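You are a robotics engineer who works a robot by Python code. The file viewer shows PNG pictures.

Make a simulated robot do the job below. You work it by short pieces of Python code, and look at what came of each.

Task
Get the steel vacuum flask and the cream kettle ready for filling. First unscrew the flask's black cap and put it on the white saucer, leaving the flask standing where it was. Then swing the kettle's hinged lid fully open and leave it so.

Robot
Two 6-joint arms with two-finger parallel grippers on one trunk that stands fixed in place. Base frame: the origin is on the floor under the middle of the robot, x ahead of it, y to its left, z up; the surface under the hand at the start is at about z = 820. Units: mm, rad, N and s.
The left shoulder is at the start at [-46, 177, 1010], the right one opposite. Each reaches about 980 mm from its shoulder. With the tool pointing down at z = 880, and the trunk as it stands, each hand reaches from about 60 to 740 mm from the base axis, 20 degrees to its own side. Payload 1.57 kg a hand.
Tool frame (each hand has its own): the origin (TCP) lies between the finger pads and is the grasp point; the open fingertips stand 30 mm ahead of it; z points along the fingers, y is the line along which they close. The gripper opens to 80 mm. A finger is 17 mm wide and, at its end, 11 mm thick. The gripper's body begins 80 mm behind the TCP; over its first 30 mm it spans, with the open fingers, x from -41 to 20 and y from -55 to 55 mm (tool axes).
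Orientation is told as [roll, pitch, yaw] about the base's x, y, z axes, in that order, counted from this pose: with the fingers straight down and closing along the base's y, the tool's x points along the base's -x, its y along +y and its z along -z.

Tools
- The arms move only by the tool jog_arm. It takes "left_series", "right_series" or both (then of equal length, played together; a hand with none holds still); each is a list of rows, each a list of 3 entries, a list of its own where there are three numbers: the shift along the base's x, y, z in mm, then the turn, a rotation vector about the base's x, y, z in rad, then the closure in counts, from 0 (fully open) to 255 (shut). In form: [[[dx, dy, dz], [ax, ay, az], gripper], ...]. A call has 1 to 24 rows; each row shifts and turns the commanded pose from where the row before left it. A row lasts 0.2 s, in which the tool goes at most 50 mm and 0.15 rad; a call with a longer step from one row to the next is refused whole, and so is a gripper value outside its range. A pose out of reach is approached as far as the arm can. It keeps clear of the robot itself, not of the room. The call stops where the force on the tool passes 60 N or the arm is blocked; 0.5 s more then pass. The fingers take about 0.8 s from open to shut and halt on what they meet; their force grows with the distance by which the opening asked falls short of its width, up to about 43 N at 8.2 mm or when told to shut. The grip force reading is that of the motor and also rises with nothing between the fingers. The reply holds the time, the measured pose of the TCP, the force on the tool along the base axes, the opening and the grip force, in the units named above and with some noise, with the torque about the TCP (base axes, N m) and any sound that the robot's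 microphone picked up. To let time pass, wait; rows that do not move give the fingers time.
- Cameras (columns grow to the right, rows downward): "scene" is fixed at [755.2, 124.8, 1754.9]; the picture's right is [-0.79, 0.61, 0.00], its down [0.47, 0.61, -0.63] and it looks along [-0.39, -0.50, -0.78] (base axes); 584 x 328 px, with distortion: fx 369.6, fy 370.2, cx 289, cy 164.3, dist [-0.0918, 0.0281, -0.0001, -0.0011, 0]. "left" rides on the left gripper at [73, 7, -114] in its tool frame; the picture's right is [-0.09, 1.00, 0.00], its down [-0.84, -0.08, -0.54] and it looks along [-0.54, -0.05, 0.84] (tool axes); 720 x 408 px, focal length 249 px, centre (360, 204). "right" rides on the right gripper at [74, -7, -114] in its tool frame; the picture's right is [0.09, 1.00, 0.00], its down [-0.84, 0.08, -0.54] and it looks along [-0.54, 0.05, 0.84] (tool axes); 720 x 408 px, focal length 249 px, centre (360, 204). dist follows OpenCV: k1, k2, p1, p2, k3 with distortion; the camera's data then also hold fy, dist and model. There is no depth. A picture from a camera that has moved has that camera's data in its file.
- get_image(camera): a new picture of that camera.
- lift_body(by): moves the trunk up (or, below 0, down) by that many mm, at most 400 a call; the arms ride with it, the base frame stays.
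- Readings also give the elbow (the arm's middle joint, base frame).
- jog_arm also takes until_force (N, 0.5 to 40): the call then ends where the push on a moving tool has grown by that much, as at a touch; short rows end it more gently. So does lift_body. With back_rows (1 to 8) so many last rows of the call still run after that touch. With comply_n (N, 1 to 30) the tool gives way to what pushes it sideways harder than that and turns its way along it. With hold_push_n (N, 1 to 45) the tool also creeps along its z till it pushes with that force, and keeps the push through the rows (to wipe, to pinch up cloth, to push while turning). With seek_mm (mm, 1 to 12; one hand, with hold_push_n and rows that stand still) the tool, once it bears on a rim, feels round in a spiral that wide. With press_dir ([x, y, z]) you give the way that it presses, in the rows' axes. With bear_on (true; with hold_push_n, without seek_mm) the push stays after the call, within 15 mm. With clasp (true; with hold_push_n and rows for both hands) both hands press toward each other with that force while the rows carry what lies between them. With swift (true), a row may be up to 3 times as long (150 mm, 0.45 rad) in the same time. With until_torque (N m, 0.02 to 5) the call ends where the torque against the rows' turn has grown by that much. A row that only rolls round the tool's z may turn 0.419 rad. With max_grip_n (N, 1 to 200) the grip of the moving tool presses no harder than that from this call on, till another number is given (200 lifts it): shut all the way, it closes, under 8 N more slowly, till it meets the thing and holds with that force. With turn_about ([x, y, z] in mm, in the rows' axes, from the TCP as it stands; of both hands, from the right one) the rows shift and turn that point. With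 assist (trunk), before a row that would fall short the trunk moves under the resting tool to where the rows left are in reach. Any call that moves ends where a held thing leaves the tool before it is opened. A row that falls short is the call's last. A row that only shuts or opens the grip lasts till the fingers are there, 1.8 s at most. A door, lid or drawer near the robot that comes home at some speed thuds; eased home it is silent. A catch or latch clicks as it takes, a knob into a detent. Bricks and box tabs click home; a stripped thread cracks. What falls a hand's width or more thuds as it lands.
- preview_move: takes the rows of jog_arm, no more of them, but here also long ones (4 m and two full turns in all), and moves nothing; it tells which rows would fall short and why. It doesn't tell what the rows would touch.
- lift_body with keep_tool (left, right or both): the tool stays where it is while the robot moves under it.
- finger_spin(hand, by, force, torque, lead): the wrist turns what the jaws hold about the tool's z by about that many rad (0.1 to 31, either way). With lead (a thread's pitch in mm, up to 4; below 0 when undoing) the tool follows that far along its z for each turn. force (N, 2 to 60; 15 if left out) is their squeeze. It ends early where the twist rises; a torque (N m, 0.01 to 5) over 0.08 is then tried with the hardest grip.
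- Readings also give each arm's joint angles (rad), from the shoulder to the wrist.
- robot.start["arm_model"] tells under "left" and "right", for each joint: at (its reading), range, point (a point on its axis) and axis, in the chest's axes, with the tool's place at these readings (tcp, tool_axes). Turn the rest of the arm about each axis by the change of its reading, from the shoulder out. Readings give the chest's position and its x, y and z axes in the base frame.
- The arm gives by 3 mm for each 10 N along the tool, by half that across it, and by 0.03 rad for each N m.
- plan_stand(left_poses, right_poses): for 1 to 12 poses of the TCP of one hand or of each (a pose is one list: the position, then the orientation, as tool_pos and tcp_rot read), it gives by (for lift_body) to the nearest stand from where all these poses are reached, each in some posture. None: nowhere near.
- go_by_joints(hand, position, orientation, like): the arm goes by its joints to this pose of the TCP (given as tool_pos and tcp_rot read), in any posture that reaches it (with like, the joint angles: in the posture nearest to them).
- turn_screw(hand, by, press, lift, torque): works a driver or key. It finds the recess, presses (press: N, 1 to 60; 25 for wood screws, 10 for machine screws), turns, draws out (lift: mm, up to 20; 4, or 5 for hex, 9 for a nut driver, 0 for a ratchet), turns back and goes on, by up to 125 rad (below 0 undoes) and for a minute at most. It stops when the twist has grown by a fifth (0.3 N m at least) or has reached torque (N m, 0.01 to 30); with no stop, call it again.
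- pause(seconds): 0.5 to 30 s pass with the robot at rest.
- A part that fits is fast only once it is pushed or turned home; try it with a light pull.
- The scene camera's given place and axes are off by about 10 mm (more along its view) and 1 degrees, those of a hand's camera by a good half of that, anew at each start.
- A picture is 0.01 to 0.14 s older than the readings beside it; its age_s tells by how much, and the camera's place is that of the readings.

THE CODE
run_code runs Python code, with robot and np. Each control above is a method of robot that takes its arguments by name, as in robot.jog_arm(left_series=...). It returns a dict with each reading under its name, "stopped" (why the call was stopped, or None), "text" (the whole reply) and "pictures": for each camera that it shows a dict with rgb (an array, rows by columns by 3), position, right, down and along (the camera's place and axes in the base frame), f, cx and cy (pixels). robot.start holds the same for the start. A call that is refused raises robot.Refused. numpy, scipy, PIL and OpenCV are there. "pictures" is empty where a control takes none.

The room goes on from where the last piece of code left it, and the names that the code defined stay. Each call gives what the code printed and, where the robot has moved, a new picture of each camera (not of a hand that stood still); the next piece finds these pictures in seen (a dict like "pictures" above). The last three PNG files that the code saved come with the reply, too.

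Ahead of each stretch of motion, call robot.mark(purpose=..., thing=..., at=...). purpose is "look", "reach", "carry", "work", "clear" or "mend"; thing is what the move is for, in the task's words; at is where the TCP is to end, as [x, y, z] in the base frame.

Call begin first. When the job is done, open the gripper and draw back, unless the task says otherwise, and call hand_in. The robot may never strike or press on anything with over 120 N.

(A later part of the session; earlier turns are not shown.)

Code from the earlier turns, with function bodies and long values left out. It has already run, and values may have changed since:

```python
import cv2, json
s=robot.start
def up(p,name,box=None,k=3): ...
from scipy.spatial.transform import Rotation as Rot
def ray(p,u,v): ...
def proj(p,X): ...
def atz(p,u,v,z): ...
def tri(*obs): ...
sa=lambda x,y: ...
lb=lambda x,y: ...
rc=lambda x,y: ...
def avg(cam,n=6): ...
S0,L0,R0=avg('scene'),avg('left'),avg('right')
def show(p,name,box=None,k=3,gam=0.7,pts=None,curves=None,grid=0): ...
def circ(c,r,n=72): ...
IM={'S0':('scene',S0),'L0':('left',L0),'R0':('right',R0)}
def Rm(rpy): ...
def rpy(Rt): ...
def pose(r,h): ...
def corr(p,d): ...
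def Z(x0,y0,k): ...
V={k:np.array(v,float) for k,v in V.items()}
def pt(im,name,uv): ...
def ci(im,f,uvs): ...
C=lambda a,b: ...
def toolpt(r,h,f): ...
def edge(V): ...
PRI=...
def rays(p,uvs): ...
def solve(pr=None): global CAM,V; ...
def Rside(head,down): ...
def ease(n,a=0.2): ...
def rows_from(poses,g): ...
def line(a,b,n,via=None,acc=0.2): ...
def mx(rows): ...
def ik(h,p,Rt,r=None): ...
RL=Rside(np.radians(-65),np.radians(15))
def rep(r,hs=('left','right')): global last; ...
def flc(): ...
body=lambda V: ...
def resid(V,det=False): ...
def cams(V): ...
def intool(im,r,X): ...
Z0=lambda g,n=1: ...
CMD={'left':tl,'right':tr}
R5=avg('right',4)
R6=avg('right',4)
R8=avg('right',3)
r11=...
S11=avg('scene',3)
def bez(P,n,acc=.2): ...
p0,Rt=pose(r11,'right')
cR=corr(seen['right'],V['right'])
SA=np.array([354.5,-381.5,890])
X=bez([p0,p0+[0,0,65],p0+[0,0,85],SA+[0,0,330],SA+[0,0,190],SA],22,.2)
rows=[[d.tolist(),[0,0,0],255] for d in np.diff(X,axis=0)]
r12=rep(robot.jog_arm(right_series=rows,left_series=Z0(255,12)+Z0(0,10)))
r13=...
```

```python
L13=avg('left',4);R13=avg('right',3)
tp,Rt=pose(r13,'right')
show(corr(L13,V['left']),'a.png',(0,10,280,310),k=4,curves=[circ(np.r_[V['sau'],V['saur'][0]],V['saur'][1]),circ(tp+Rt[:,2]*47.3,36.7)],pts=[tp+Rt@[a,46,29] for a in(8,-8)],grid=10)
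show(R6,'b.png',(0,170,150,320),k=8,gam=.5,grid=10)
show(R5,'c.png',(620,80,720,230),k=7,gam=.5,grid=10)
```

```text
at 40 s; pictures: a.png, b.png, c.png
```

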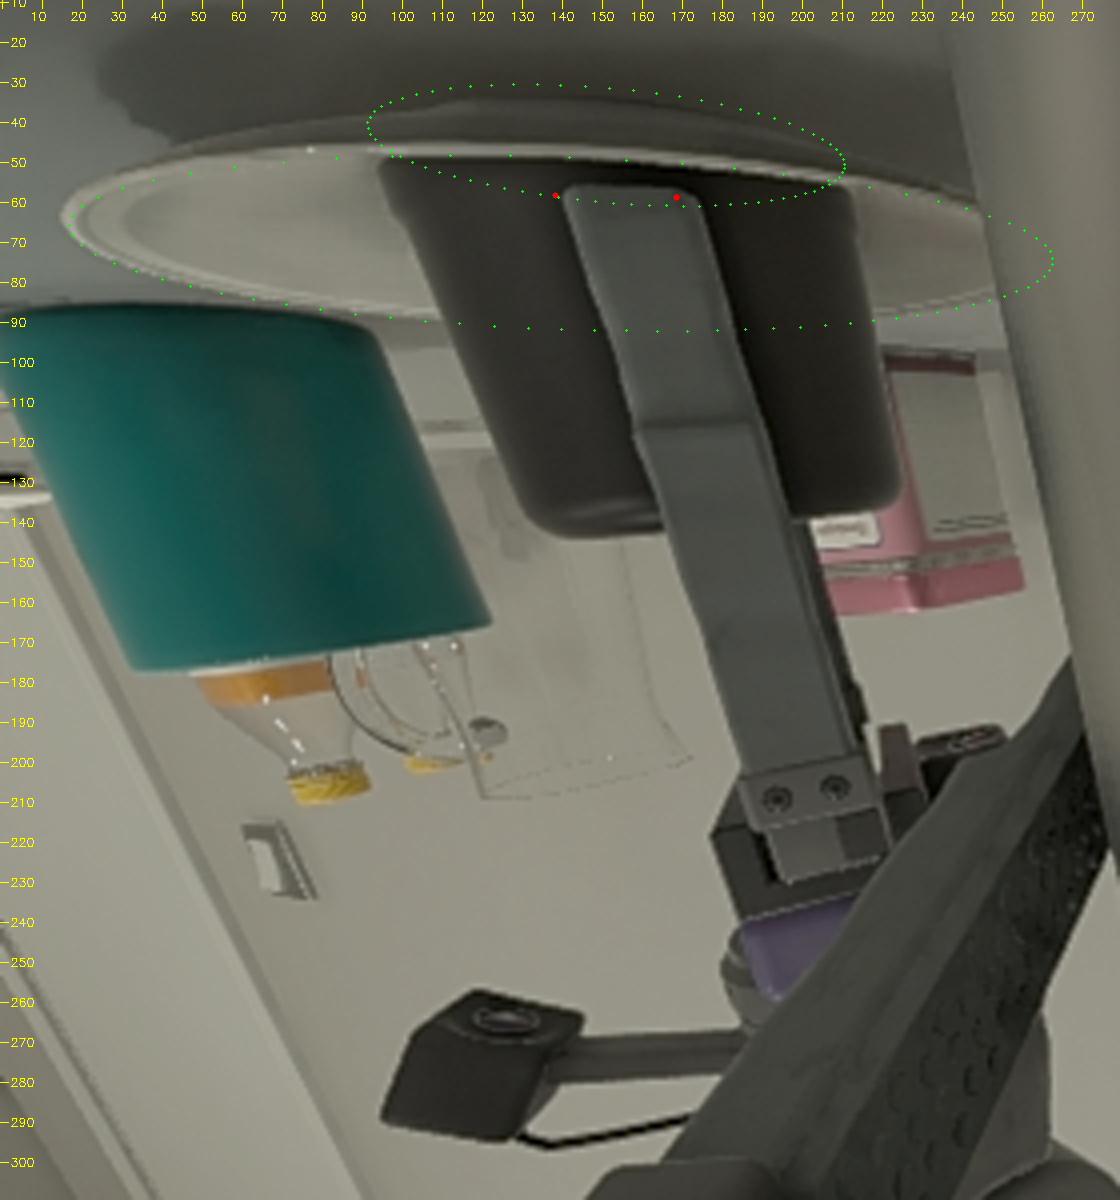

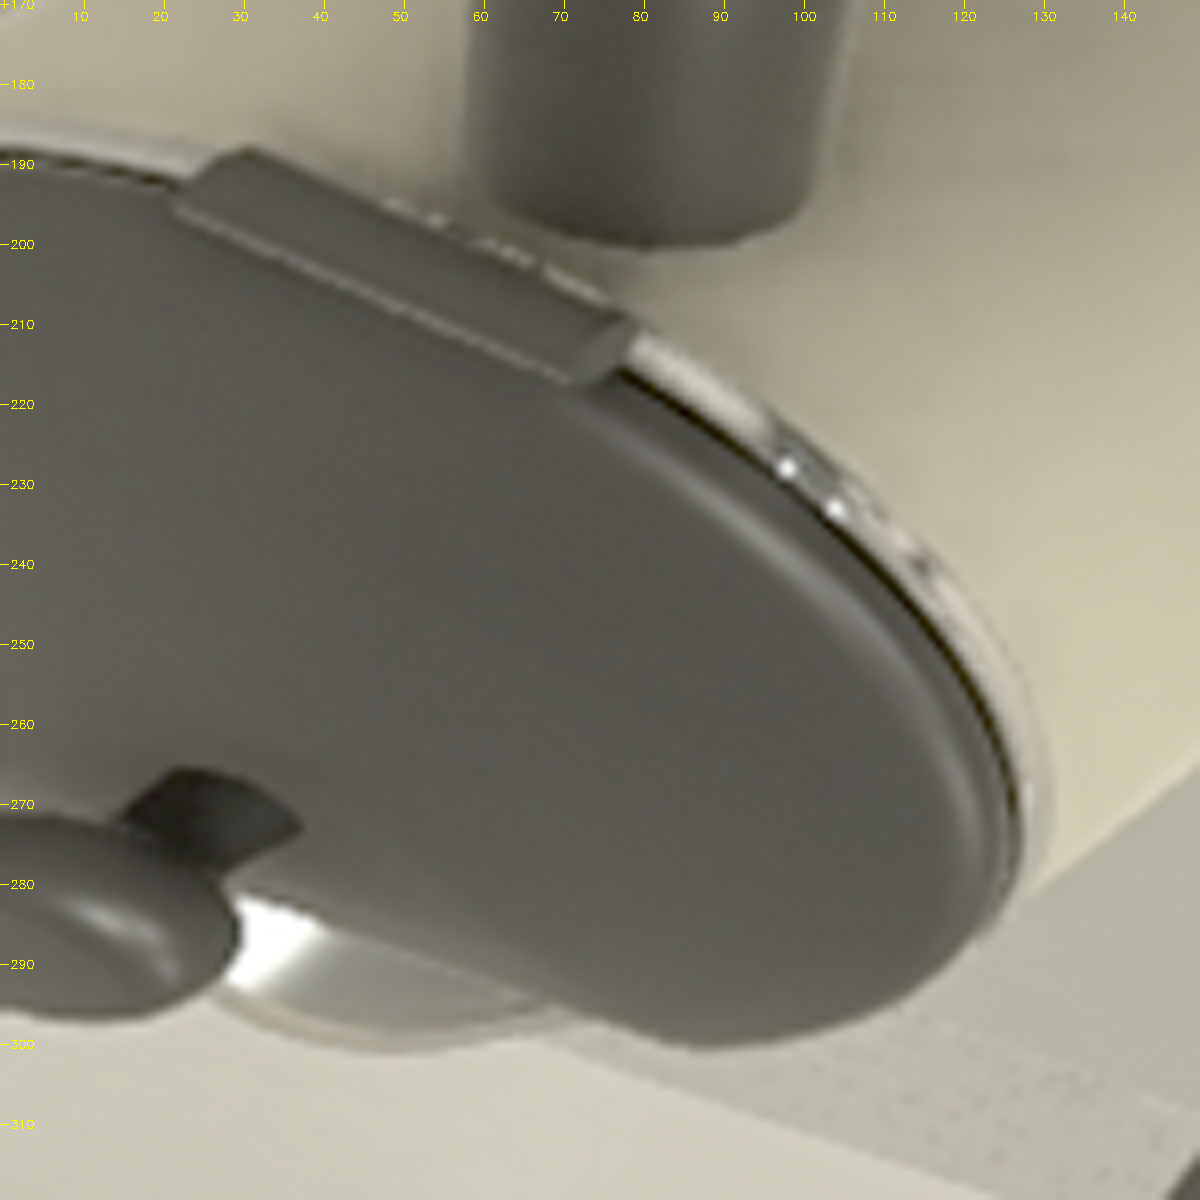

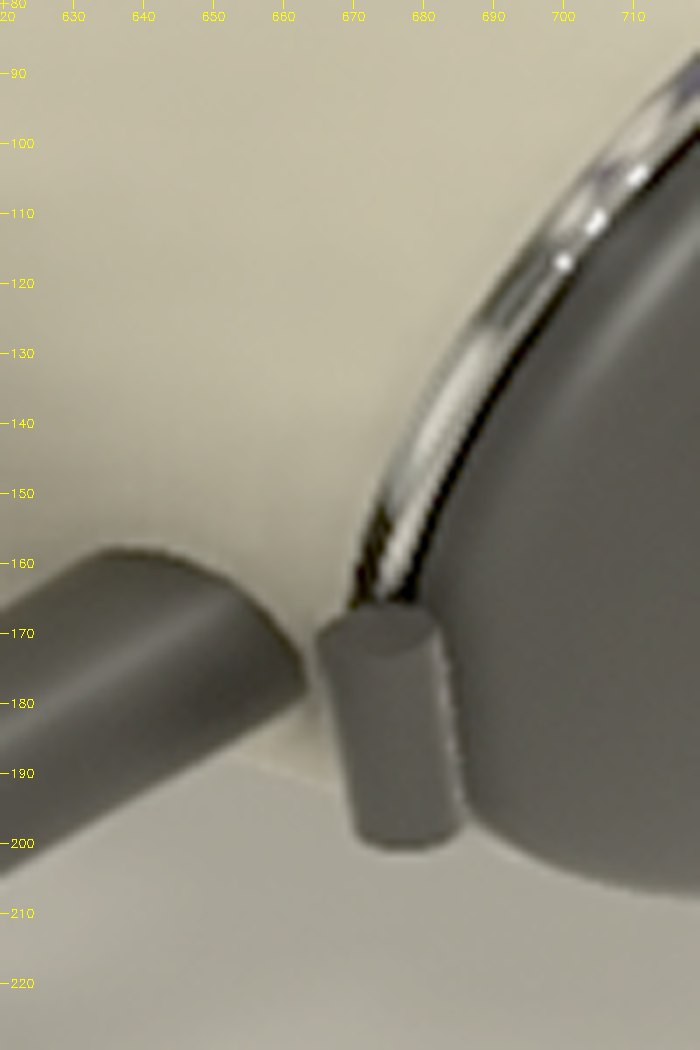

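```python
IM.update({'R5':('right',R5),'R6':('right',R6)})
for k in('R5','R6'):V['e_'+k]=np.zeros(6)
z6,z5,zl=Z(0,170,8),Z(620,80,7),Z(490,150,7)
V['hg']=np.array([0.775,15.]);V['lidb']=np.array([1031,59.]);V['kn']=np.array([712,-175,1055,8.,4.])
hend=lambda sg:(lambda V:V['hinge']+sg*V['hg'][1]*np.array([-np.sin(V['hg'][0]),np.cos(V['hg'][0]),0]))
pt('R6',hend(1),z6(602,352));pt('R6',hend(-1),z6(222,182));pt('R5',hend(1),z5(377,629));pt('R5',hend(-1),z5(409,826))
pt('L1',hend(1),zl(197,384));pt('L1',hend(-1),zl(169,340))
lb_=lambda V:np.r_[V['lid'][:2],V['lidb']]
ci('R6',lb_,z6(5,146,90,157,170,175,630,366,750,448,870,555,960,660,1012,770,1021,820))
ci('R5',lb_,z5(695,128,620,205,540,310,470,425,425,520,405,590))
def torus(im,uvs):
    uvs=np.array(uvs)
    def f(V):
        c,p=IM[im];p=corr(p,V[c]+V.get('e_'+im,0));d=rays(p,uvs);X=circ(V['kn'][:3],V['kn'][3],90)-p['position']
        D=np.linalg.norm(np.cross(X[None],d[:,None]),axis=2).min(1)-V['kn'][4]
        return D/np.linalg.norm(X[0])*p['f']/0.5
    PRI.append(f)
torus('R6',z6(10,812,100,822,215,880,241,935,215,988,100,1022,10,1012))
torus('L1',zl(580,503,610,525,680,540,735,532,753,518))
torus('L0',Z(140,10,6)(970,1560,1043,1563,1006,1592))
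torus('S0',Z(120,150,7)(616,935,575,897,530,942))
solve(['left','right','scene','fl','lid','lidb','hinge','hg','kn','knob','e_R5','e_R6','e_L1','e_R1']);CAM=cams(V)
print(V['hg'],np.arctan2(*(V['kn'][:2]-V['hinge'][:2])[::-1]),np.arctan2(*(V['lid'][:2]-V['hinge'][:2])[::-1]))
# stem base height
o,d=ray(CAM['R6'],*z6(238,802)[0]);t=(V['kn'][:2]-o[:2])@d[:2]/(d[:2]@d[:2]);print('stem base',o+t*d)
```

```text
left [4.8 4.4 2.  0.9 3.6 2.3] +- [0.3 0.6 0.9 2.  1.9 1.5]
right [-2.5  7.7 -1.3  0.1 17.5 -5.9] +- [0.2 0.6 0.9 1.8 1.7 1.8]
scene [ 2.1  4.   1.8 -3.9 24.2 -1.8] +- [2.7 2.8 2.7 3.  2.8 3. ]
fl [ 446.1 -233.6] +- [0.5 0.6]
lid [ 703.1 -182.6 1033.2   58.5] +- [1.1 0.8 1.2 0.4]
lidb [1031.8   58. ] +- [1.2 0.7]
hinge [ 660.  -225.6 1034.8] +- [0.9 0.7 1. ]
hg [ 0.8 13.7] +- [0.  0.2]
kn [ 712.4 -173.5 1057.1    7.2    4.9] +- [1.1 0.8 1.  0.9 0.7]
knob [ 711.5 -174.  1058.4] +- [1.5 1.3 2.1]
e_R5 [ 0.7  0.7 -0.6 -0.1  1.5  1.4] +- [0.8 0.7 0.7 1.9 1.9 2. ]
e_R6 [ 0.5 -0.3  0.3  0.6  0.9  0.2] +- [0.7 0.6 0.7 1.9 1.8 1.8]
e_L1 [-0.   0.3 -0.9  0.9 -0.3 -0.2] +- [0.5 0.6 0.8 1.7 1.5 1.7]
e_R1 [ 1.8  0.1  0.6 -1.5  0.8 -1.3] +- [0.7 0.5 0.7 1.7 1.7 1.9]
cost 77.92024447439385 [(55, 'L0', 1.3), (63, 'L0', 1.5), (72, 'R1', 1.9)]
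[ 0.785 13.721] 0.7819660114434916 0.7846055930716014
stem base [ 712.22  -173.078 1042.524]
at 40 s; pictures: none, as the robot has not moved
```

```python
H=V['hinge'].copy();K=V['kn'][:3].copy();ang=V['hg'][0]
sv=np.array([np.cos(ang),np.sin(ang),0]);ax=np.array([sv[1],-sv[0],0])
def swing(P,th):
    Q=Rot.from_rotvec(ax*th).as_matrix();return H+Q@(P[0]-H),Q@P[1]
def handpts(gap):
    P=[[x,sg*y,z] for sg in(1,-1) for x in(-8.5,8.5) for y in(gap/2,gap/2+12) for z in np.arange(-80,31,10)]
    P+=[[x,y,z] for x in(-41,-10,20) for y in(-55,-25,0,25,55) for z in(-80,-110,-140)]
    P+=[[x,y,z] for x in(50,75,100) for y in(-18,7,32) for z in(-100,-150)]
    P+=[[48*np.cos(a),48*np.sin(a),z] for a in np.arange(0,6.28,.5) for z in(-160,-190,-220,-260)]
    return np.array(P)
def clear(P,gap):
    X=P[0]+handpts(gap)@P[1].T;o=[]
    for c,r0,r1,zt in((V['fl'],38,38,1065),(V['lid'][:2],84,60,1033),(V['lid'][:2]+sv*60,15,22,1033),(V['lid'][:2]-sv*100,35,35,1025)):
        rr=r0+(r1-r0)*np.clip((X[:,2]-820)/(zt-820),0,1)
        a=np.linalg.norm(X[:,:2]-c,axis=1)-rr;b=X[:,2]-zt
        o.append(np.min(np.where((a>0)&(b>0),np.hypot(a,b),np.maximum(a,b))))
    return np.round(o)
for hd,dn in((-65,0),(-72,0),(-72,5),(-80,4)):
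    RK=Rside(np.radians(hd),np.radians(dn));GK=(K-14*RK[:,2],RK);print(hd,dn)
    for th in(0,30,60,90,105,120):
        P=swing(GK,np.radians(th));print('  ',th,P[0].round(),ik('left',*P),clear(P,24))
```

```text
-65 0
Traceback (most recent call last):
  File "code22", line 22, in <module>
    P=swing(GK,np.radians(th));print('  ',th,P[0].round(),ik('left',*P),clear(P,24))
                                                                        ~~~~~^^^^^^
  File "code22", line 14, in clear
    for c,r0,r1,zt in((V['fl'],38,38,1065),(V['lid'][:2],84,60,1033),(V['lid'][:2]+sv*60,15,22,1033),(V['lid'][:2]-sv*100,35,35,1025)):
                                                                      ~~~~~~~~~~~~^~~~~~
ValueError: operands could not be broadcast together with shapes (2,) (3,)
at 40 s; pictures: none, as the robot has not moved
```

```python
def clear(P,gap):
    X=P[0]+handpts(gap)@P[1].T;o=[]
    for c,r0,r1,zt in((V['fl'],38,38,1065),(V['lid'][:2],84,60,1033),(V['lid'][:2]+sv[:2]*60,15,22,1033),(V['lid'][:2]-sv[:2]*100,35,35,1025)):
        rr=r0+(r1-r0)*np.clip((X[:,2]-820)/(zt-820),0,1)
        a=np.linalg.norm(X[:,:2]-c,axis=1)-rr;b=X[:,2]-zt
        o.append(np.min(np.where((a>0)&(b>0),np.hypot(a,b),np.maximum(a,b))))
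    return np.round(o)
for hd,dn in((-65,0),(-72,0),(-72,5),(-80,4)):
    RK=Rside(np.radians(hd),np.radians(dn));GK=(K-14*RK[:,2],RK);print(hd,dn)
    for th in(0,30,60,90,105,120):
        P=swing(GK,np.radians(th));print('  ',th,P[0].round(),ik('left',*P),clear(P,24))
```

```text
-65 0
   0 [ 707. -161. 1057.] [-0.209  0.858  0.     1.874  1.637  0.929 -1.724] [177.  16.  16.  55.]
   30 [ 691. -176. 1093.] [-0.254  0.715  0.     1.758  1.418  0.827 -2.076] [148.  37.  65.  58.]
   60 [ 665. -202. 1114.] [-0.349  0.577  0.     1.714  1.177  0.627 -2.372] [108.  48. 100.  59.]
   90 [ 635. -232. 1114.] [-0.476  0.484  0.     1.758  0.812  0.38  -2.512] [ 66.  50. 123.  56.]
   105 [ 621. -246. 1105.] [-0.541  0.466  0.     1.814  0.484  0.27  -2.43 ] [ 45.  50. 131.  46.]
   120 [ 609. -258. 1092.] [-0.599  0.471  0.     1.889 -0.053  0.196 -2.14 ] [ 28.  50. 138.  34.]
-72 0
   0 [ 708. -160. 1057.] [-0.186  0.938  0.     1.793  1.615  1.073 -1.711] [190.  16.  16.  55.]
   30 [ 693. -176. 1094.] [-0.234  0.777  0.     1.661  1.348  0.955 -2.035] [160.  36.  65.  57.]
   60 [ 666. -202. 1115.] [-0.339  0.613  0.     1.614  1.049  0.725 -2.275] [119.  48. 100.  58.]
   90 [ 636. -233. 1115.] [-0.485  0.496  0.     1.666  0.575  0.458 -2.292] [ 73.  49. 122.  55.]
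   105 [ 621. -247. 1107.] [-0.56   0.471  0.     1.73   0.169  0.358 -2.125] [ 49.  49. 131.  46.]
   120 [ 609. -259. 1093.] [-0.629  0.471  0.     1.816 -0.36   0.316 -1.835] [ 26.  49. 138.  34.]
-72 5
   0 [ 708. -160. 1058.] [-0.188  0.914  0.     1.749  1.516  1.061 -1.664] [189.  14.  16.  54.]
   30 [ 692. -176. 1095.] [-0.249  0.746  0.     1.632  1.246  0.904 -1.97 ] [158.  35.  65.  57.]
   60 [ 665. -203. 1116.] [-0.367  0.585  0.     1.605  0.92   0.649 -2.166] [115.  48.  99.  58.]
   90 [ 635. -234. 1115.] [-0.519  0.482  0.     1.68   0.333  0.393 -2.059] [ 67.  49. 121.  55.]
   105 [ 621. -248. 1106.] [-0.594  0.467  0.     1.755 -0.168  0.324 -1.796] [ 39.  49. 130.  46.]
   120 [ 609. -260. 1093.] [-0.658  0.479  0.     1.851 -0.715  0.323 -1.49 ] [ 14.  49. 137.  34.]
-80 4
   0 [ 710. -160. 1058.] [-0.168  1.047  0.     1.629  1.52   1.221 -1.677] [204.  14.  17.  54.]
   30 [ 694. -176. 1096.] [-0.228  0.857  0.     1.5    1.205  1.058 -1.964] [173.  35.  65.  57.]
   60 [ 667. -203. 1117.] [-0.353  0.659  0.     1.479  0.838  0.786 -2.12 ] [129.  47.  99.  58.]
   90 [ 636. -234. 1117.] [-0.523  0.522  0.     1.566  0.226  0.525 -1.972] [ 77.  49. 121.  55.]
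   105 [ 621. -249. 1108.] [-0.608  0.493  0.     1.649 -0.229  0.467 -1.744] [ 51.  49. 130.  45.]
   120 [ 609. -261. 1094.] [-0.684  0.497  0.     1.755 -0.692  0.477 -1.515] [ 21.  49. 137.  34.]
at 40 s; pictures: none, as the robot has not moved
```

```python
RK=Rside(np.radians(-72),np.radians(2));GK=(K-14*RK[:,2],RK)
preK=(GK[0]-70*RK[:,2]+[0,0,10],RK)
p0=CMD['left'][0];zl_=RL[:,2]
n=24
X=bez([p0,p0-80*zl_,p0-150*zl_,p0-200*zl_,preK[0]-80*RK[:,2]-[60,0,0],preK[0]-50*RK[:,2],preK[0]],n,.25)
w=Rot.from_matrix(RK@RL.T).as_rotvec()
u=np.clip((np.arange(n+1)-9)/13,0,1);u=u*u*(3-2*u)
pl=[(X[i],Rot.from_rotvec(w*u[i]).as_matrix()@RL) for i in range(n+1)]
gl=[0]*13+[80]*11
for i in range(n+1):print(i,X[i].round(),clear(pl[i],80))
pr0=pose(r13,'right');RE=Rm([0,0,-0.5]);pe=np.array([375,-400,1200.])
Y=bez([pr0[0],pr0[0]+[0,0,100],pr0[0]+[0,0,200],pr0[0]+[0,0,250],pe],n,.25)
w=Rot.from_matrix(RE@pr0[1].T).as_rotvec()
pr=[(Y[i],Rot.from_rotvec(w*u[i]).as_matrix()@pr0[1]) for i in range(n+1)]
def camat(h,P):
    p={'left':L0,'right':R0}[h];t,Rt=pose(s,h);q=corr(p,V[h]);Q=P[1]@Rt.T
    q['position']=P[0]+Q@(q['position']-t)
    for k in('right','down','along'):q[k]=Q@q[k]
    return q
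print(proj(camat('right',pr[-1]),[K,H,H+[0,0,105],[703,-183,830]]),proj(camat('left',preK),[K,H]))
rl,rr=rows_from(pl,gl),rows_from(pr,0);print(mx(rl),mx(rr))
print(robot.preview_move(left_series=rl,right_series=rr)['text'])
```

```text
0 [ 448. -237.  929.] [  2. 131. 240.  90.]
1 [ 447. -235.  930.] [  2. 132. 240.  91.]
2 [ 444. -229.  932.] [  2. 133. 240.  94.]
3 [ 440. -220.  934.] [  2. 135. 241. 100.]
4 [ 434. -207.  938.] [  2. 140. 243. 109.]
5 [ 427. -190.  943.] [  5. 146. 246. 121.]
6 [ 419. -169.  950.] [ 16. 155. 249. 137.]
7 [ 414. -145.  959.] [ 32. 163. 252. 153.]
8 [ 415. -122.  969.] [ 47. 167. 250. 165.]
9 [ 425. -102.  981.] [ 59. 164. 241. 171.]
10 [442. -87. 993.] [ 66. 156. 227. 171.]
11 [ 462.  -75. 1004.] [ 72. 144. 210. 169.]
12 [ 483.  -66. 1014.] [ 80. 131. 191. 166.]
13 [ 506.  -59. 1024.] [ 89. 118. 172. 162.]
14 [ 529.  -55. 1032.] [101. 105. 152. 158.]
15 [ 553.  -52. 1041.] [113.  92. 133. 156.]
16 [ 578.  -50. 1049.] [127.  81. 114. 147.]
17 [ 602.  -51. 1056.] [142.  71.  95. 138.]
18 [ 627.  -54. 1062.] [157.  61.  77. 129.]
19 [ 649.  -59. 1067.] [170.  54.  62. 120.]
20 [ 666.  -68. 1069.] [179.  47.  50. 112.]
21 [ 677.  -77. 1070.] [183.  37.  41. 103.]
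22 [ 683.  -86. 1070.] [184.  31.  34.  95.]
23 [ 686.  -92. 1070.] [184.  29.  30.  90.]
24 [ 686.  -94. 1070.] [184.  28.  30.  88.]
[[579.965 270.685]
 [533.94  247.051]
 [586.81  308.069]
 [500.87  192.744]] [[352.595 130.877]
 [275.762 102.305]]
(np.float64(25.510303151768365), np.float64(0.029661038762631826)) (np.float64(18.623188649265018), np.float64(0.04572846960968319))
every row is in reach
at 40 s; pictures: scene
```

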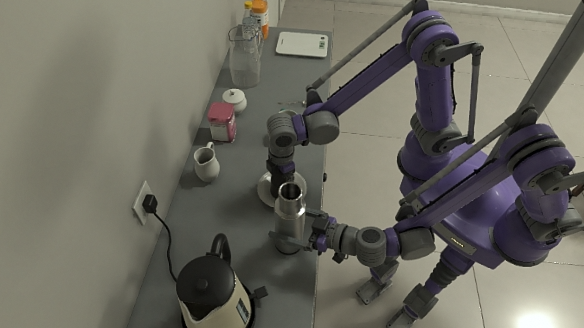

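```python
RE=Rm([0,0,-0.68]);w=Rot.from_matrix(RE@pr0[1].T).as_rotvec()
pr=[(Y[i],Rot.from_rotvec(w*u[i]).as_matrix()@pr0[1]) for i in range(n+1)];rr=rows_from(pr,0)
robot.mark(purpose='clear',thing="flask's black cap",at=pe.tolist())
r14=rep(robot.jog_arm(right_series=Z0(0)),('right',))
if r14['right_finger_gap']>78:
    robot.mark(purpose='reach',thing="kettle's hinged lid",at=GK[0].tolist())
    r15=rep(robot.jog_arm(left_series=rl,right_series=rr))
    CMD={'left':pl[-1],'right':pr[-1]};print(preK[0])
    L15,R15,S15=avg('left',4),avg('right',4),avg('scene',4)
    kc=[circ(K,12.1,36),circ(np.r_[V['lid'][:2],V['lidb'][0]],V['lidb'][1])]
    show(corr(L15,V['left']),'a.png',(240,70,460,210),k=6,gam=.5,curves=kc,pts=[hend(1)(V),hend(-1)(V)],grid=10)
    show(corr(R15,V['right']),'b.png',(470,160,660,330),k=6,gam=.5,curves=kc,pts=[hend(1)(V),hend(-1)(V)],grid=10)
```

```text
t 40.6 stopped None
right [355.5, -381.1, 867.5] [0.002, 0.009, -0.103] F [-0.2, -0.2, -0.1] M [0.03, -0.01, 0.02] gap 80.1 0.0 q [0.483, 0.286, 0.0, 2.264, 0.058, 1.466, -0.386]
["right joints allow a turn about the tool's z of: [3.316, -2.618]", 'chest position: [-74.9, -0.7, 1013.2]']
t 45.9 stopped None
left [687.0, -93.9, 1069.4] [0.104, -1.527, -1.359] F [0.0, 0.5, -0.2] M [0.0, -0.01, -0.02] gap 54.8 0.1 q [-0.094, 0.81, 0.0, 1.843, 1.566, 1.157, -1.693]
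right [374.9, -399.6, 1200.5] [-0.002, -0.008, -0.673] F [-0.5, -0.2, -0.5] M [0.02, 0.03, 0.02] gap 80.1 0.0 q [0.546, 0.099, 0.0, 1.189, 0.063, 1.457, 0.124]
["left joints allow a turn about the tool's z of: [1.222, -4.712]", "right joints allow a turn about the tool's z of: [2.793, -3.142]", 'chest position: [-75.0, -0.7, 1013.2]']
[ 686.499  -93.71  1069.995]
at 46 s; pictures: scene, right, left, a.png, b.png
```

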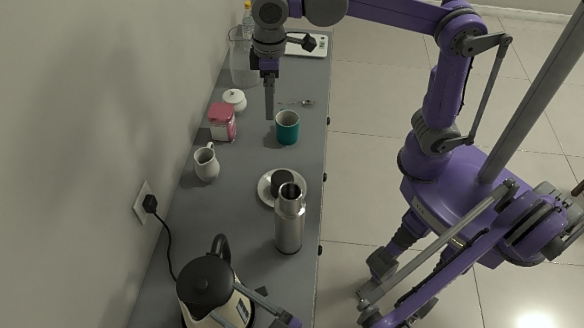

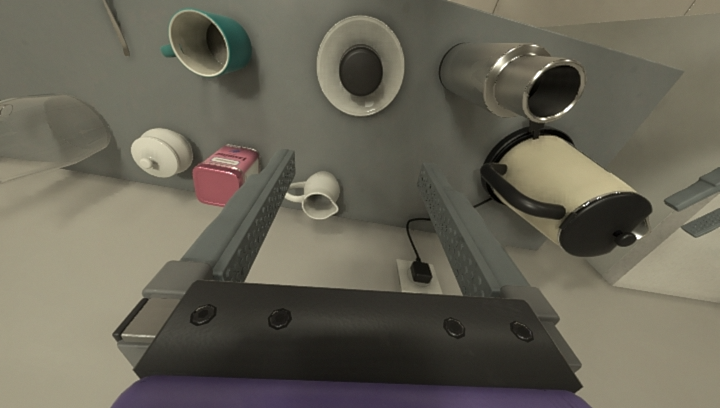

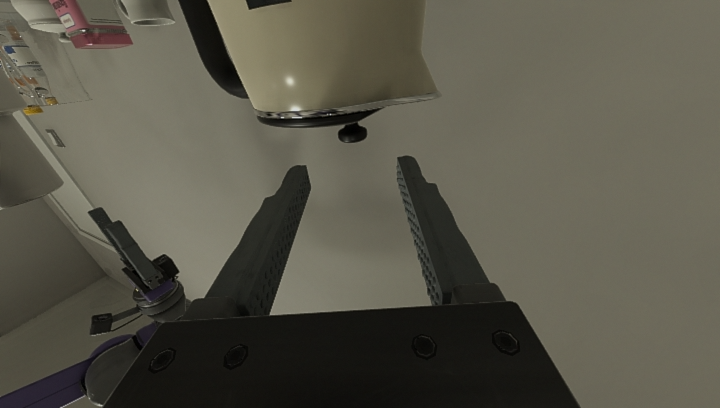

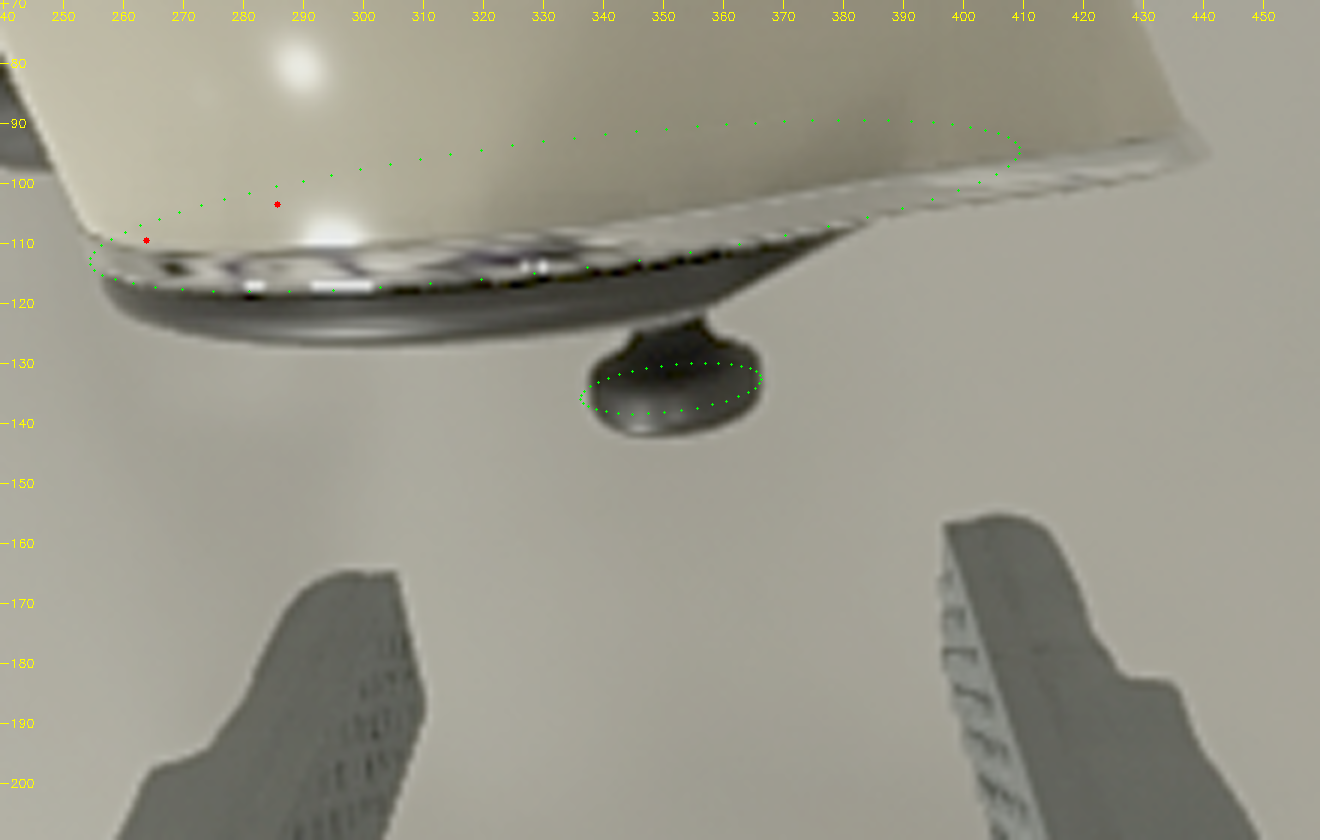

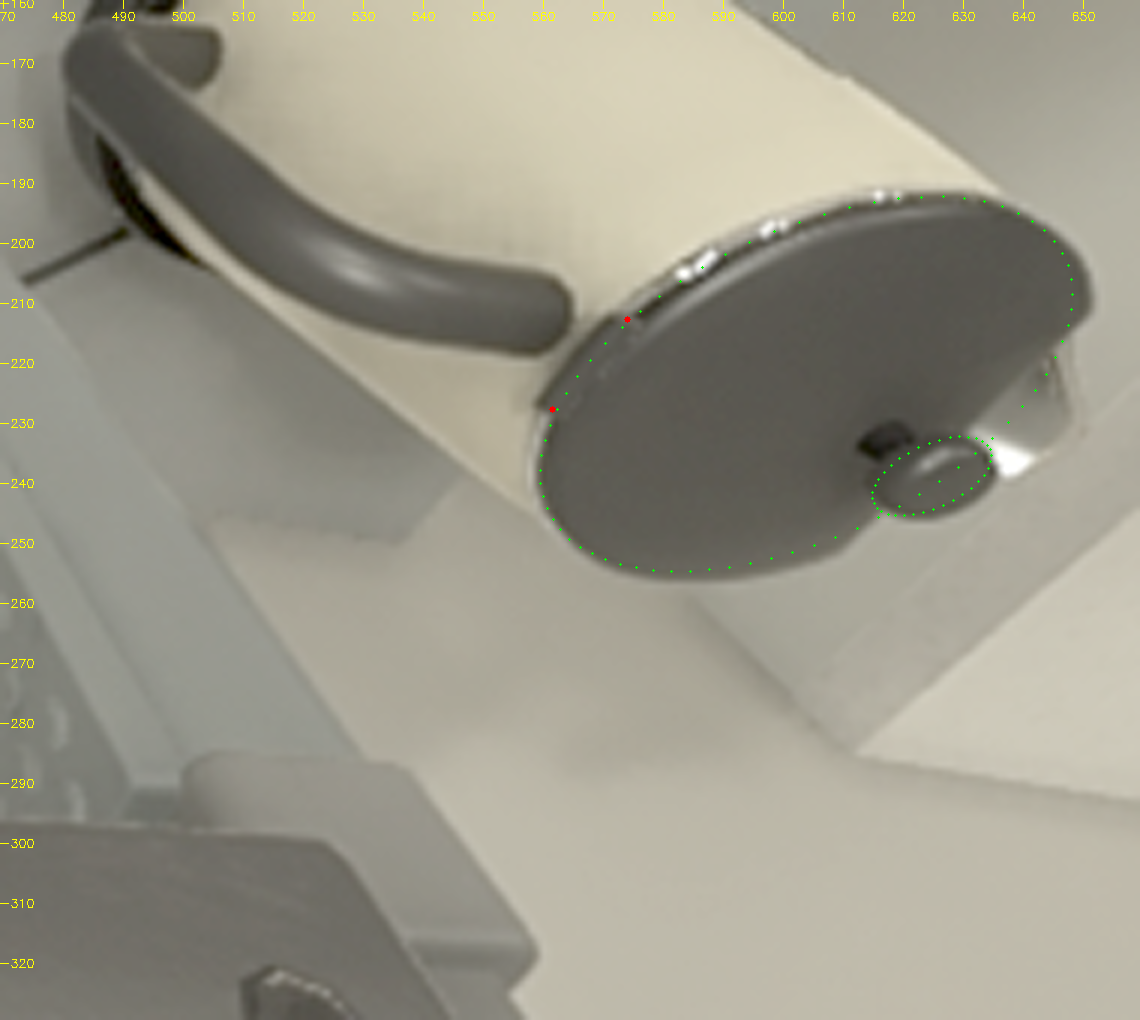

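```python
pl=line(CMD['left'],GK,8,acc=.35)
gl=[80,80,90,100,110,120,130,140]
robot.mark(purpose='reach',thing="kettle's hinged lid",at=GK[0].tolist())
r16=rep(robot.jog_arm(left_series=rows_from(pl,gl)+Z0(255,3),max_grip_n=16),('left',))
CMD['left']=GK
def err(r,P):
    t,Rt=pose(r,'left');print('pose err',(t-P[0]).round(1),Rot.from_matrix(Rt@P[1].T).as_rotvec())
err(r16,GK)
R16=avg('right',3);L16=avg('left',3)
show(corr(R16,V['right']),'b.png',(470,110,720,330),k=5,gam=.5,curves=kc,pts=[hend(1)(V),hend(-1)(V)],grid=10)
```

```text
t 49.6 stopped None
left [707.8, -160.4, 1055.9] [0.091, -1.526, -1.353] F [0.0, -1.0, -0.9] M [0.0, 0.0, 0.02] gap 23.3 12.7 q [-0.187, 0.932, 0.0, 1.77, 1.564, 1.07, -1.691]
["left joints allow a turn about the tool's z of: [1.222, -4.712]", 'chest position: [-74.9, -0.7, 1013.2]']
pose err [-0.3 -0.2 -1.7] [ 0.01  -0.001 -0.005]
at 50 s; pictures: scene, left, b.png
```

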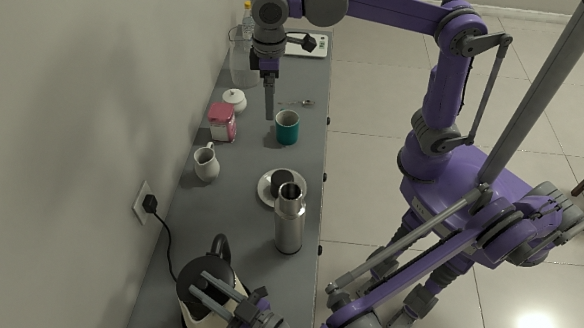

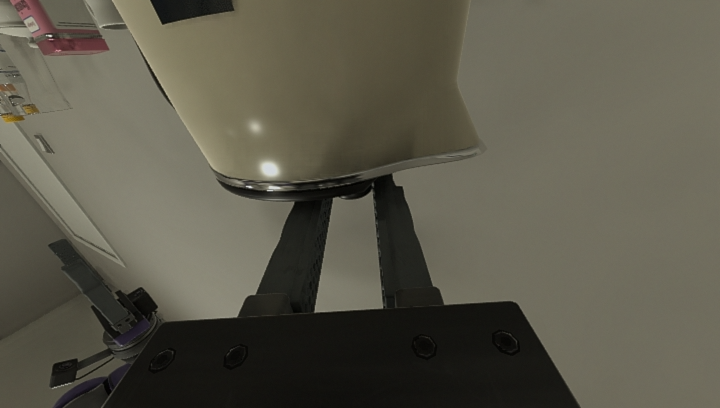

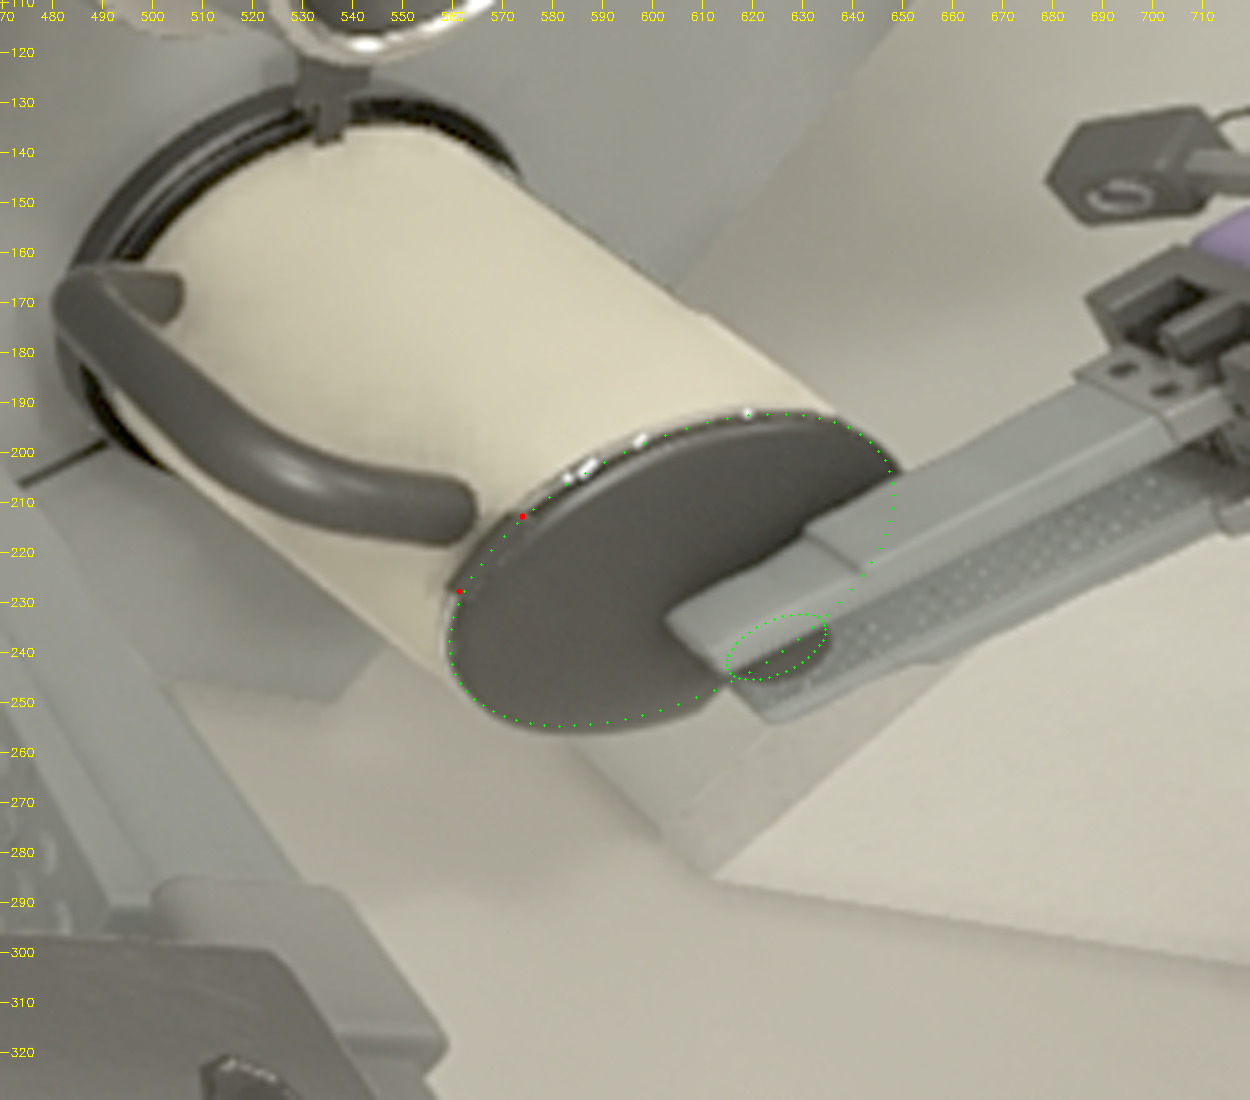

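```python
TH=0
def sw(ths,**kw):
    global TH
    P=[swing(GK,np.radians(t)) for t in [TH]+list(ths)]
    r=rep(robot.jog_arm(left_series=rows_from(P,255),**kw),('left',));TH=ths[-1];err(r,P[-1])
    print('measured angle',np.degrees(Rot.from_matrix(pose(r,'left')[1]@pose(r16,'left')[1].T).as_rotvec()@ax));return r
def shift(a,b,box):
    f=lambda p:cv2.cvtColor(p['rgb'],cv2.COLOR_RGB2GRAY).astype(np.float32)
    A,B=f(a),f(b);M=np.array([[1,0,box[0]],[0,1,box[1]]],np.float32)
    c,M=cv2.findTransformECC(np.ascontiguousarray(A[box[1]:box[3],box[0]:box[2]]),B,M,cv2.MOTION_TRANSLATION,(3,100,1e-5),None,1);return (M[:,2]-box[:2]).round(2),round(c,3)
def look(th):
    p=avg('right',3);Q=Rot.from_rotvec(ax*np.radians(th)).as_matrix()
    show(corr(p,V['right']),'b.png',(470,110,720,350),k=5,gam=.5,curves=[H+(c-H)@Q.T for c in kc]+[kc[1]],pts=[hend(1)(V),hend(-1)(V)],grid=10)
    print('handle shift px',shift(R15,p,(500,180,556,222)));return p
robot.mark(purpose='work',thing="kettle's hinged lid",at=swing(GK,np.radians(105))[0].tolist())
r17=sw([1,3,6,9.5,13,16.5,20,23.5,27,30],until_force=7)
R17=look(30)
```

```text
t 52.0 stopped None
left [693.1, -173.8, 1094.9] [1.042, -1.02, -2.294] F [-1.6, -0.1, -1.4] M [0.11, 0.12, -0.16] gap 23.3 13.0 q [-0.239, 0.77, 0.0, 1.644, 1.3, 0.937, -2.012]
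["left joints allow a turn about the tool's z of: [0.873, -4.887]", 'chest position: [-75.1, -0.9, 1013.2]']
pose err [0.6 2.1 0.3] [ 0.01  -0.005 -0.003]
measured angle 30.131104189346573
handle shift px (array([0.23, 0.1 ]), 0.999)
at 52 s; pictures: scene, left, b.png
```

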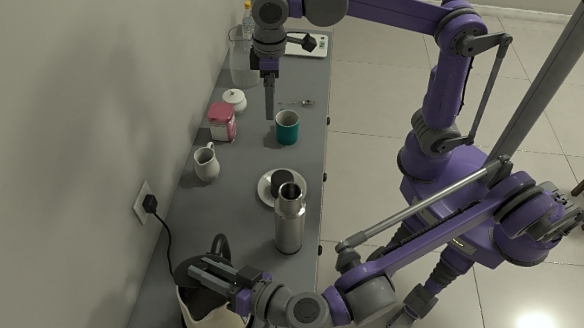

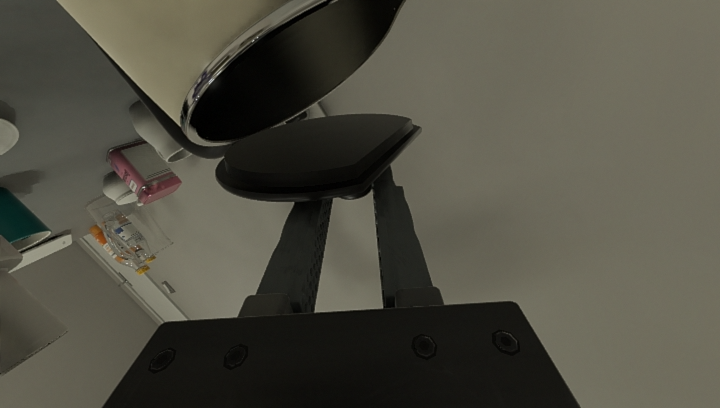

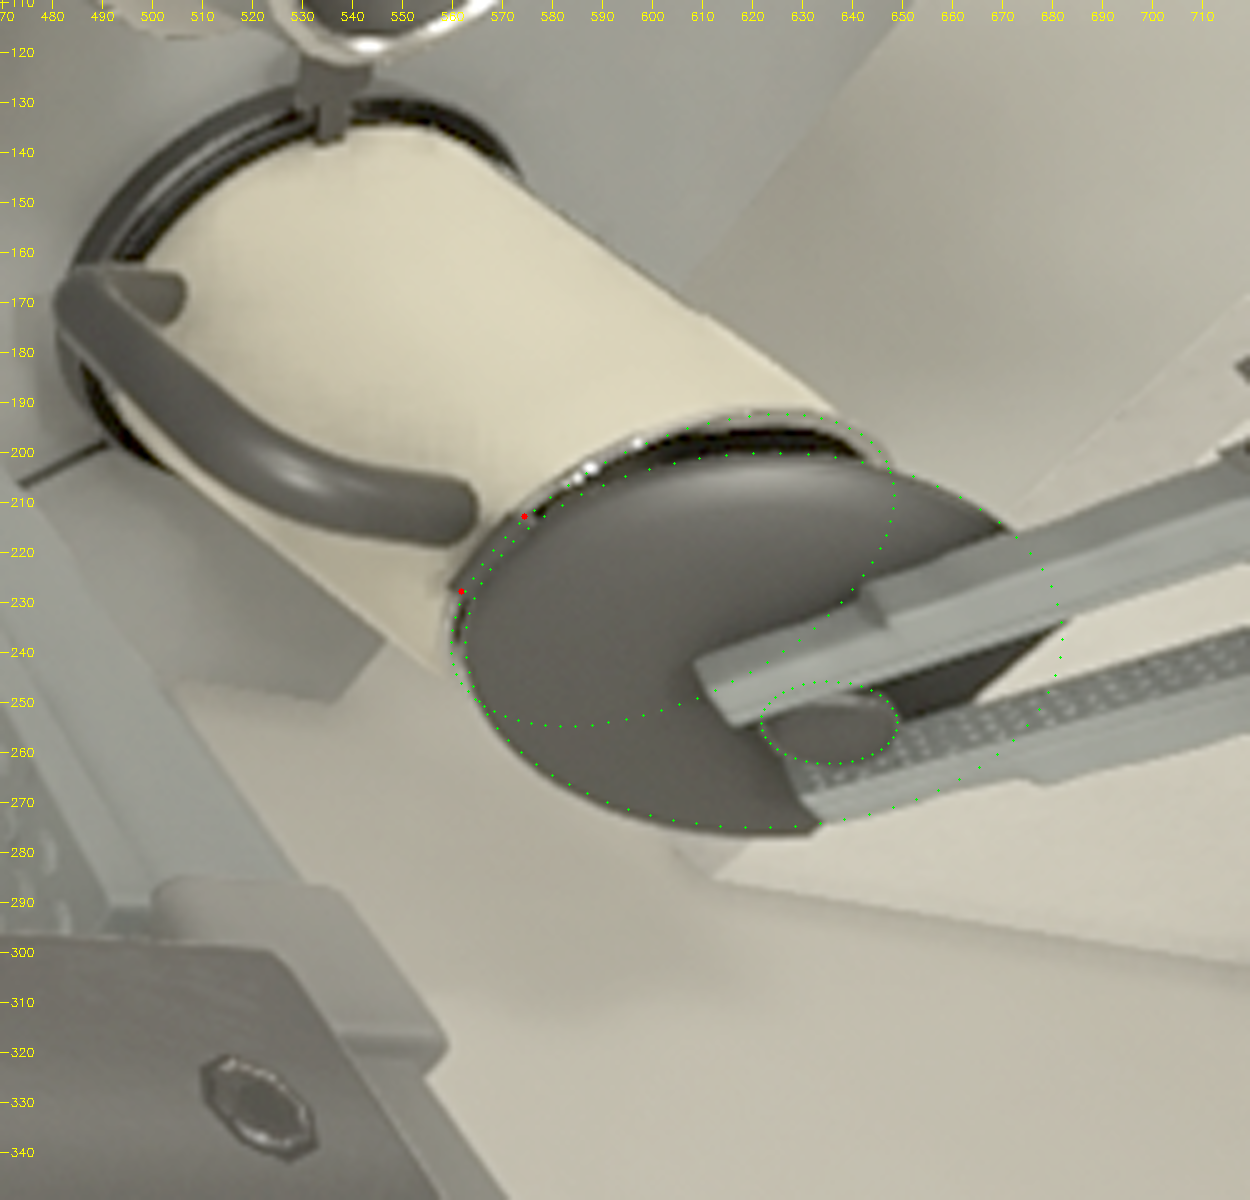

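```python
r18=sw(list(np.linspace(30,88,18)[1:]),until_force=4)
R18=look(88);L18=avg('left',3)
```

```text
t 54.3 stopped stopped in row 9 (left hand): the force on the tool changed by as much as was asked; the commanded pose now lies on the row's line, as far along as the tool got
left [670.7, -196.8, 1114.4] [1.077, -0.585, -2.312] F [1.3, 0.4, 0.0] M [-0.01, 0.0, 0.01] gap 23.3 12.4 q [-0.33, 0.625, 0.0, 1.609, 1.047, 0.73, -2.204]
["left joints allow a turn about the tool's z of: [0.698, -5.061]", 'chest position: [-75.0, -0.8, 1013.2]', "stopped in row 9 (left hand): the force on the tool changed by as much as was asked; the commanded pose now lies on the row's line, as far along as the tool got"]
pose err [33.5 34.2 -1.4] [-0.4    0.401  0.007]
measured angle 55.09200611987125
handle shift px (array([0.13, 0.21]), 0.999)
at 54 s; pictures: scene, left, b.png
```

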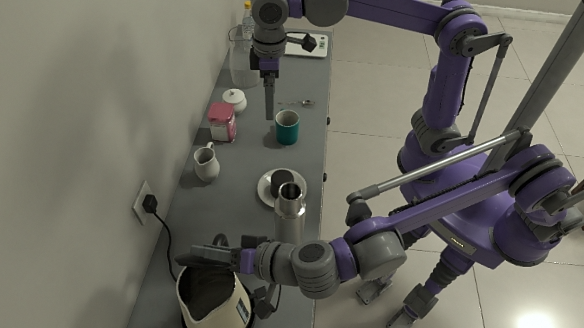

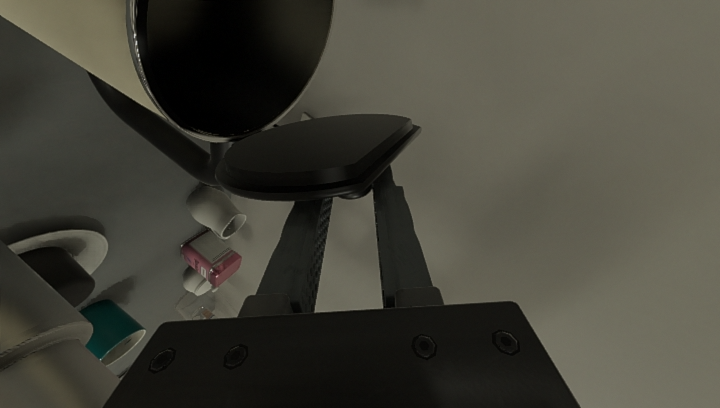

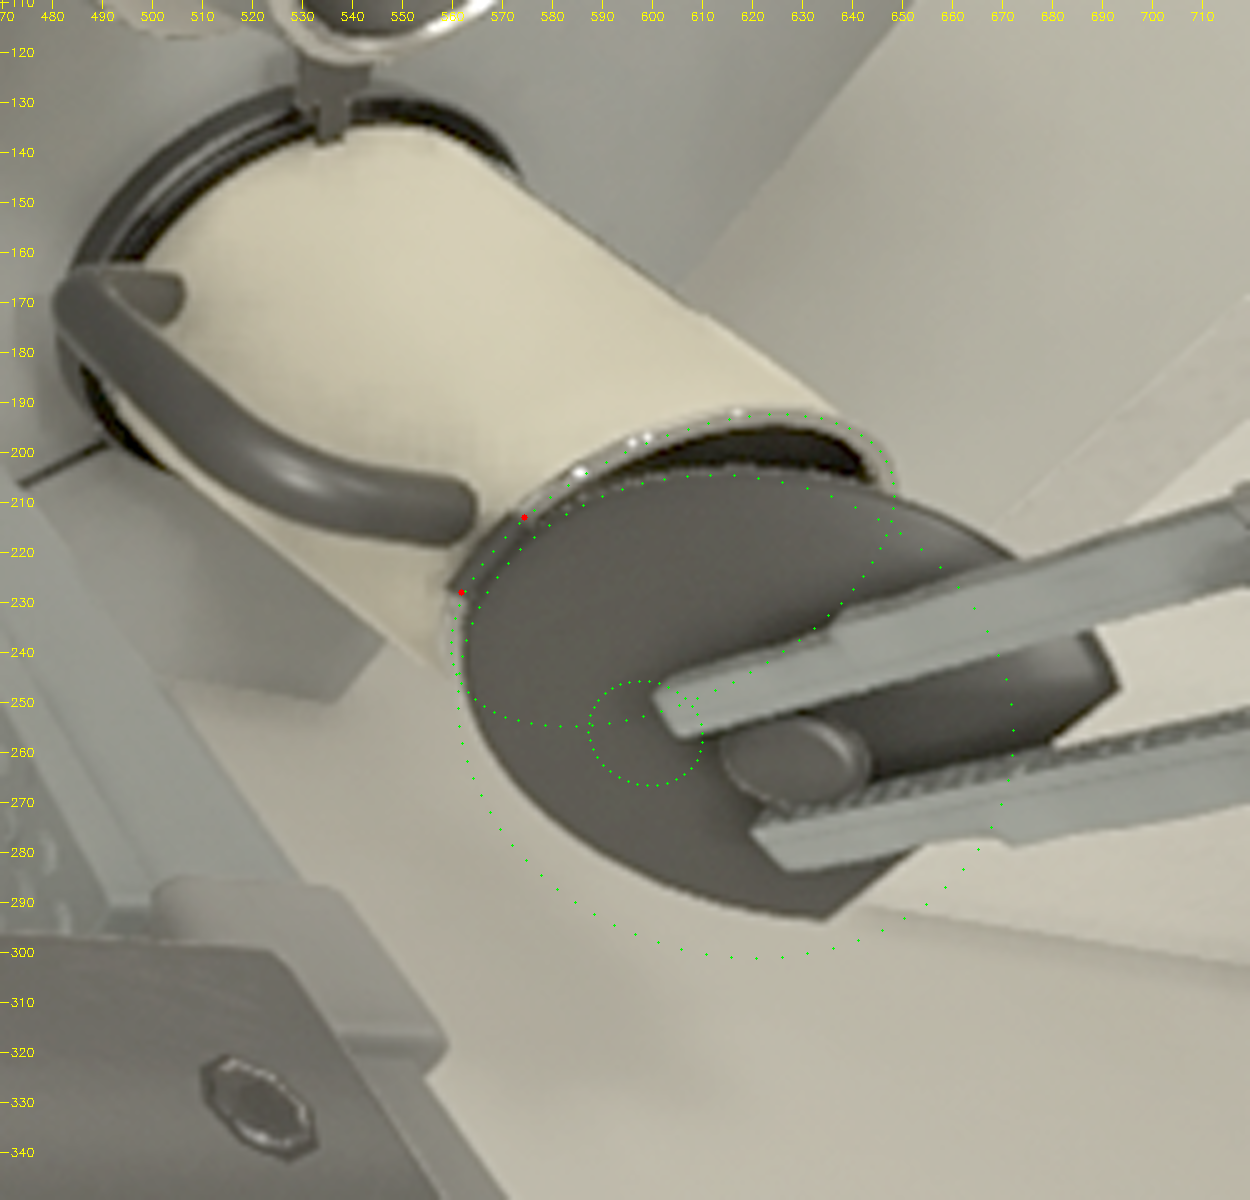

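```python
TH=55.6;err(r18,swing(GK,np.radians(TH)))
r19=sw([57,59.5]+list(np.linspace(62.5,88,9)),until_force=6)
a19=np.degrees(Rot.from_matrix(pose(r19,'left')[1]@pose(r16,'left')[1].T).as_rotvec()@ax)
R19=look(a19);L19=avg('left',3)
```

```text
pose err [0.6 1.4 0.5] [0.001 0.002 0.006]
t 56.0 stopped stopped in row 6 (left hand): the force on the tool changed by as much as was asked; the commanded pose now lies on the row's line, as far along as the tool got
left [660.3, -207.2, 1118.4] [1.086, -0.4, -2.312] F [0.7, -0.3, -1.3] M [-0.01, -0.02, 0.03] gap 23.3 12.8 q [-0.38, 0.571, 0.0, 1.614, 0.909, 0.628, -2.244]
["left joints allow a turn about the tool's z of: [0.698, -5.236]", 'chest position: [-74.9, -0.8, 1013.2]', "stopped in row 6 (left hand): the force on the tool changed by as much as was asked; the commanded pose now lies on the row's line, as far along as the tool got"]
pose err [23.1 23.8  2.6] [-0.27   0.269  0.011]
measured angle 65.70195901430598
handle shift px (array([-0.08,  0.07]), 0.999)
at 56 s; pictures: scene, left, b.png
```

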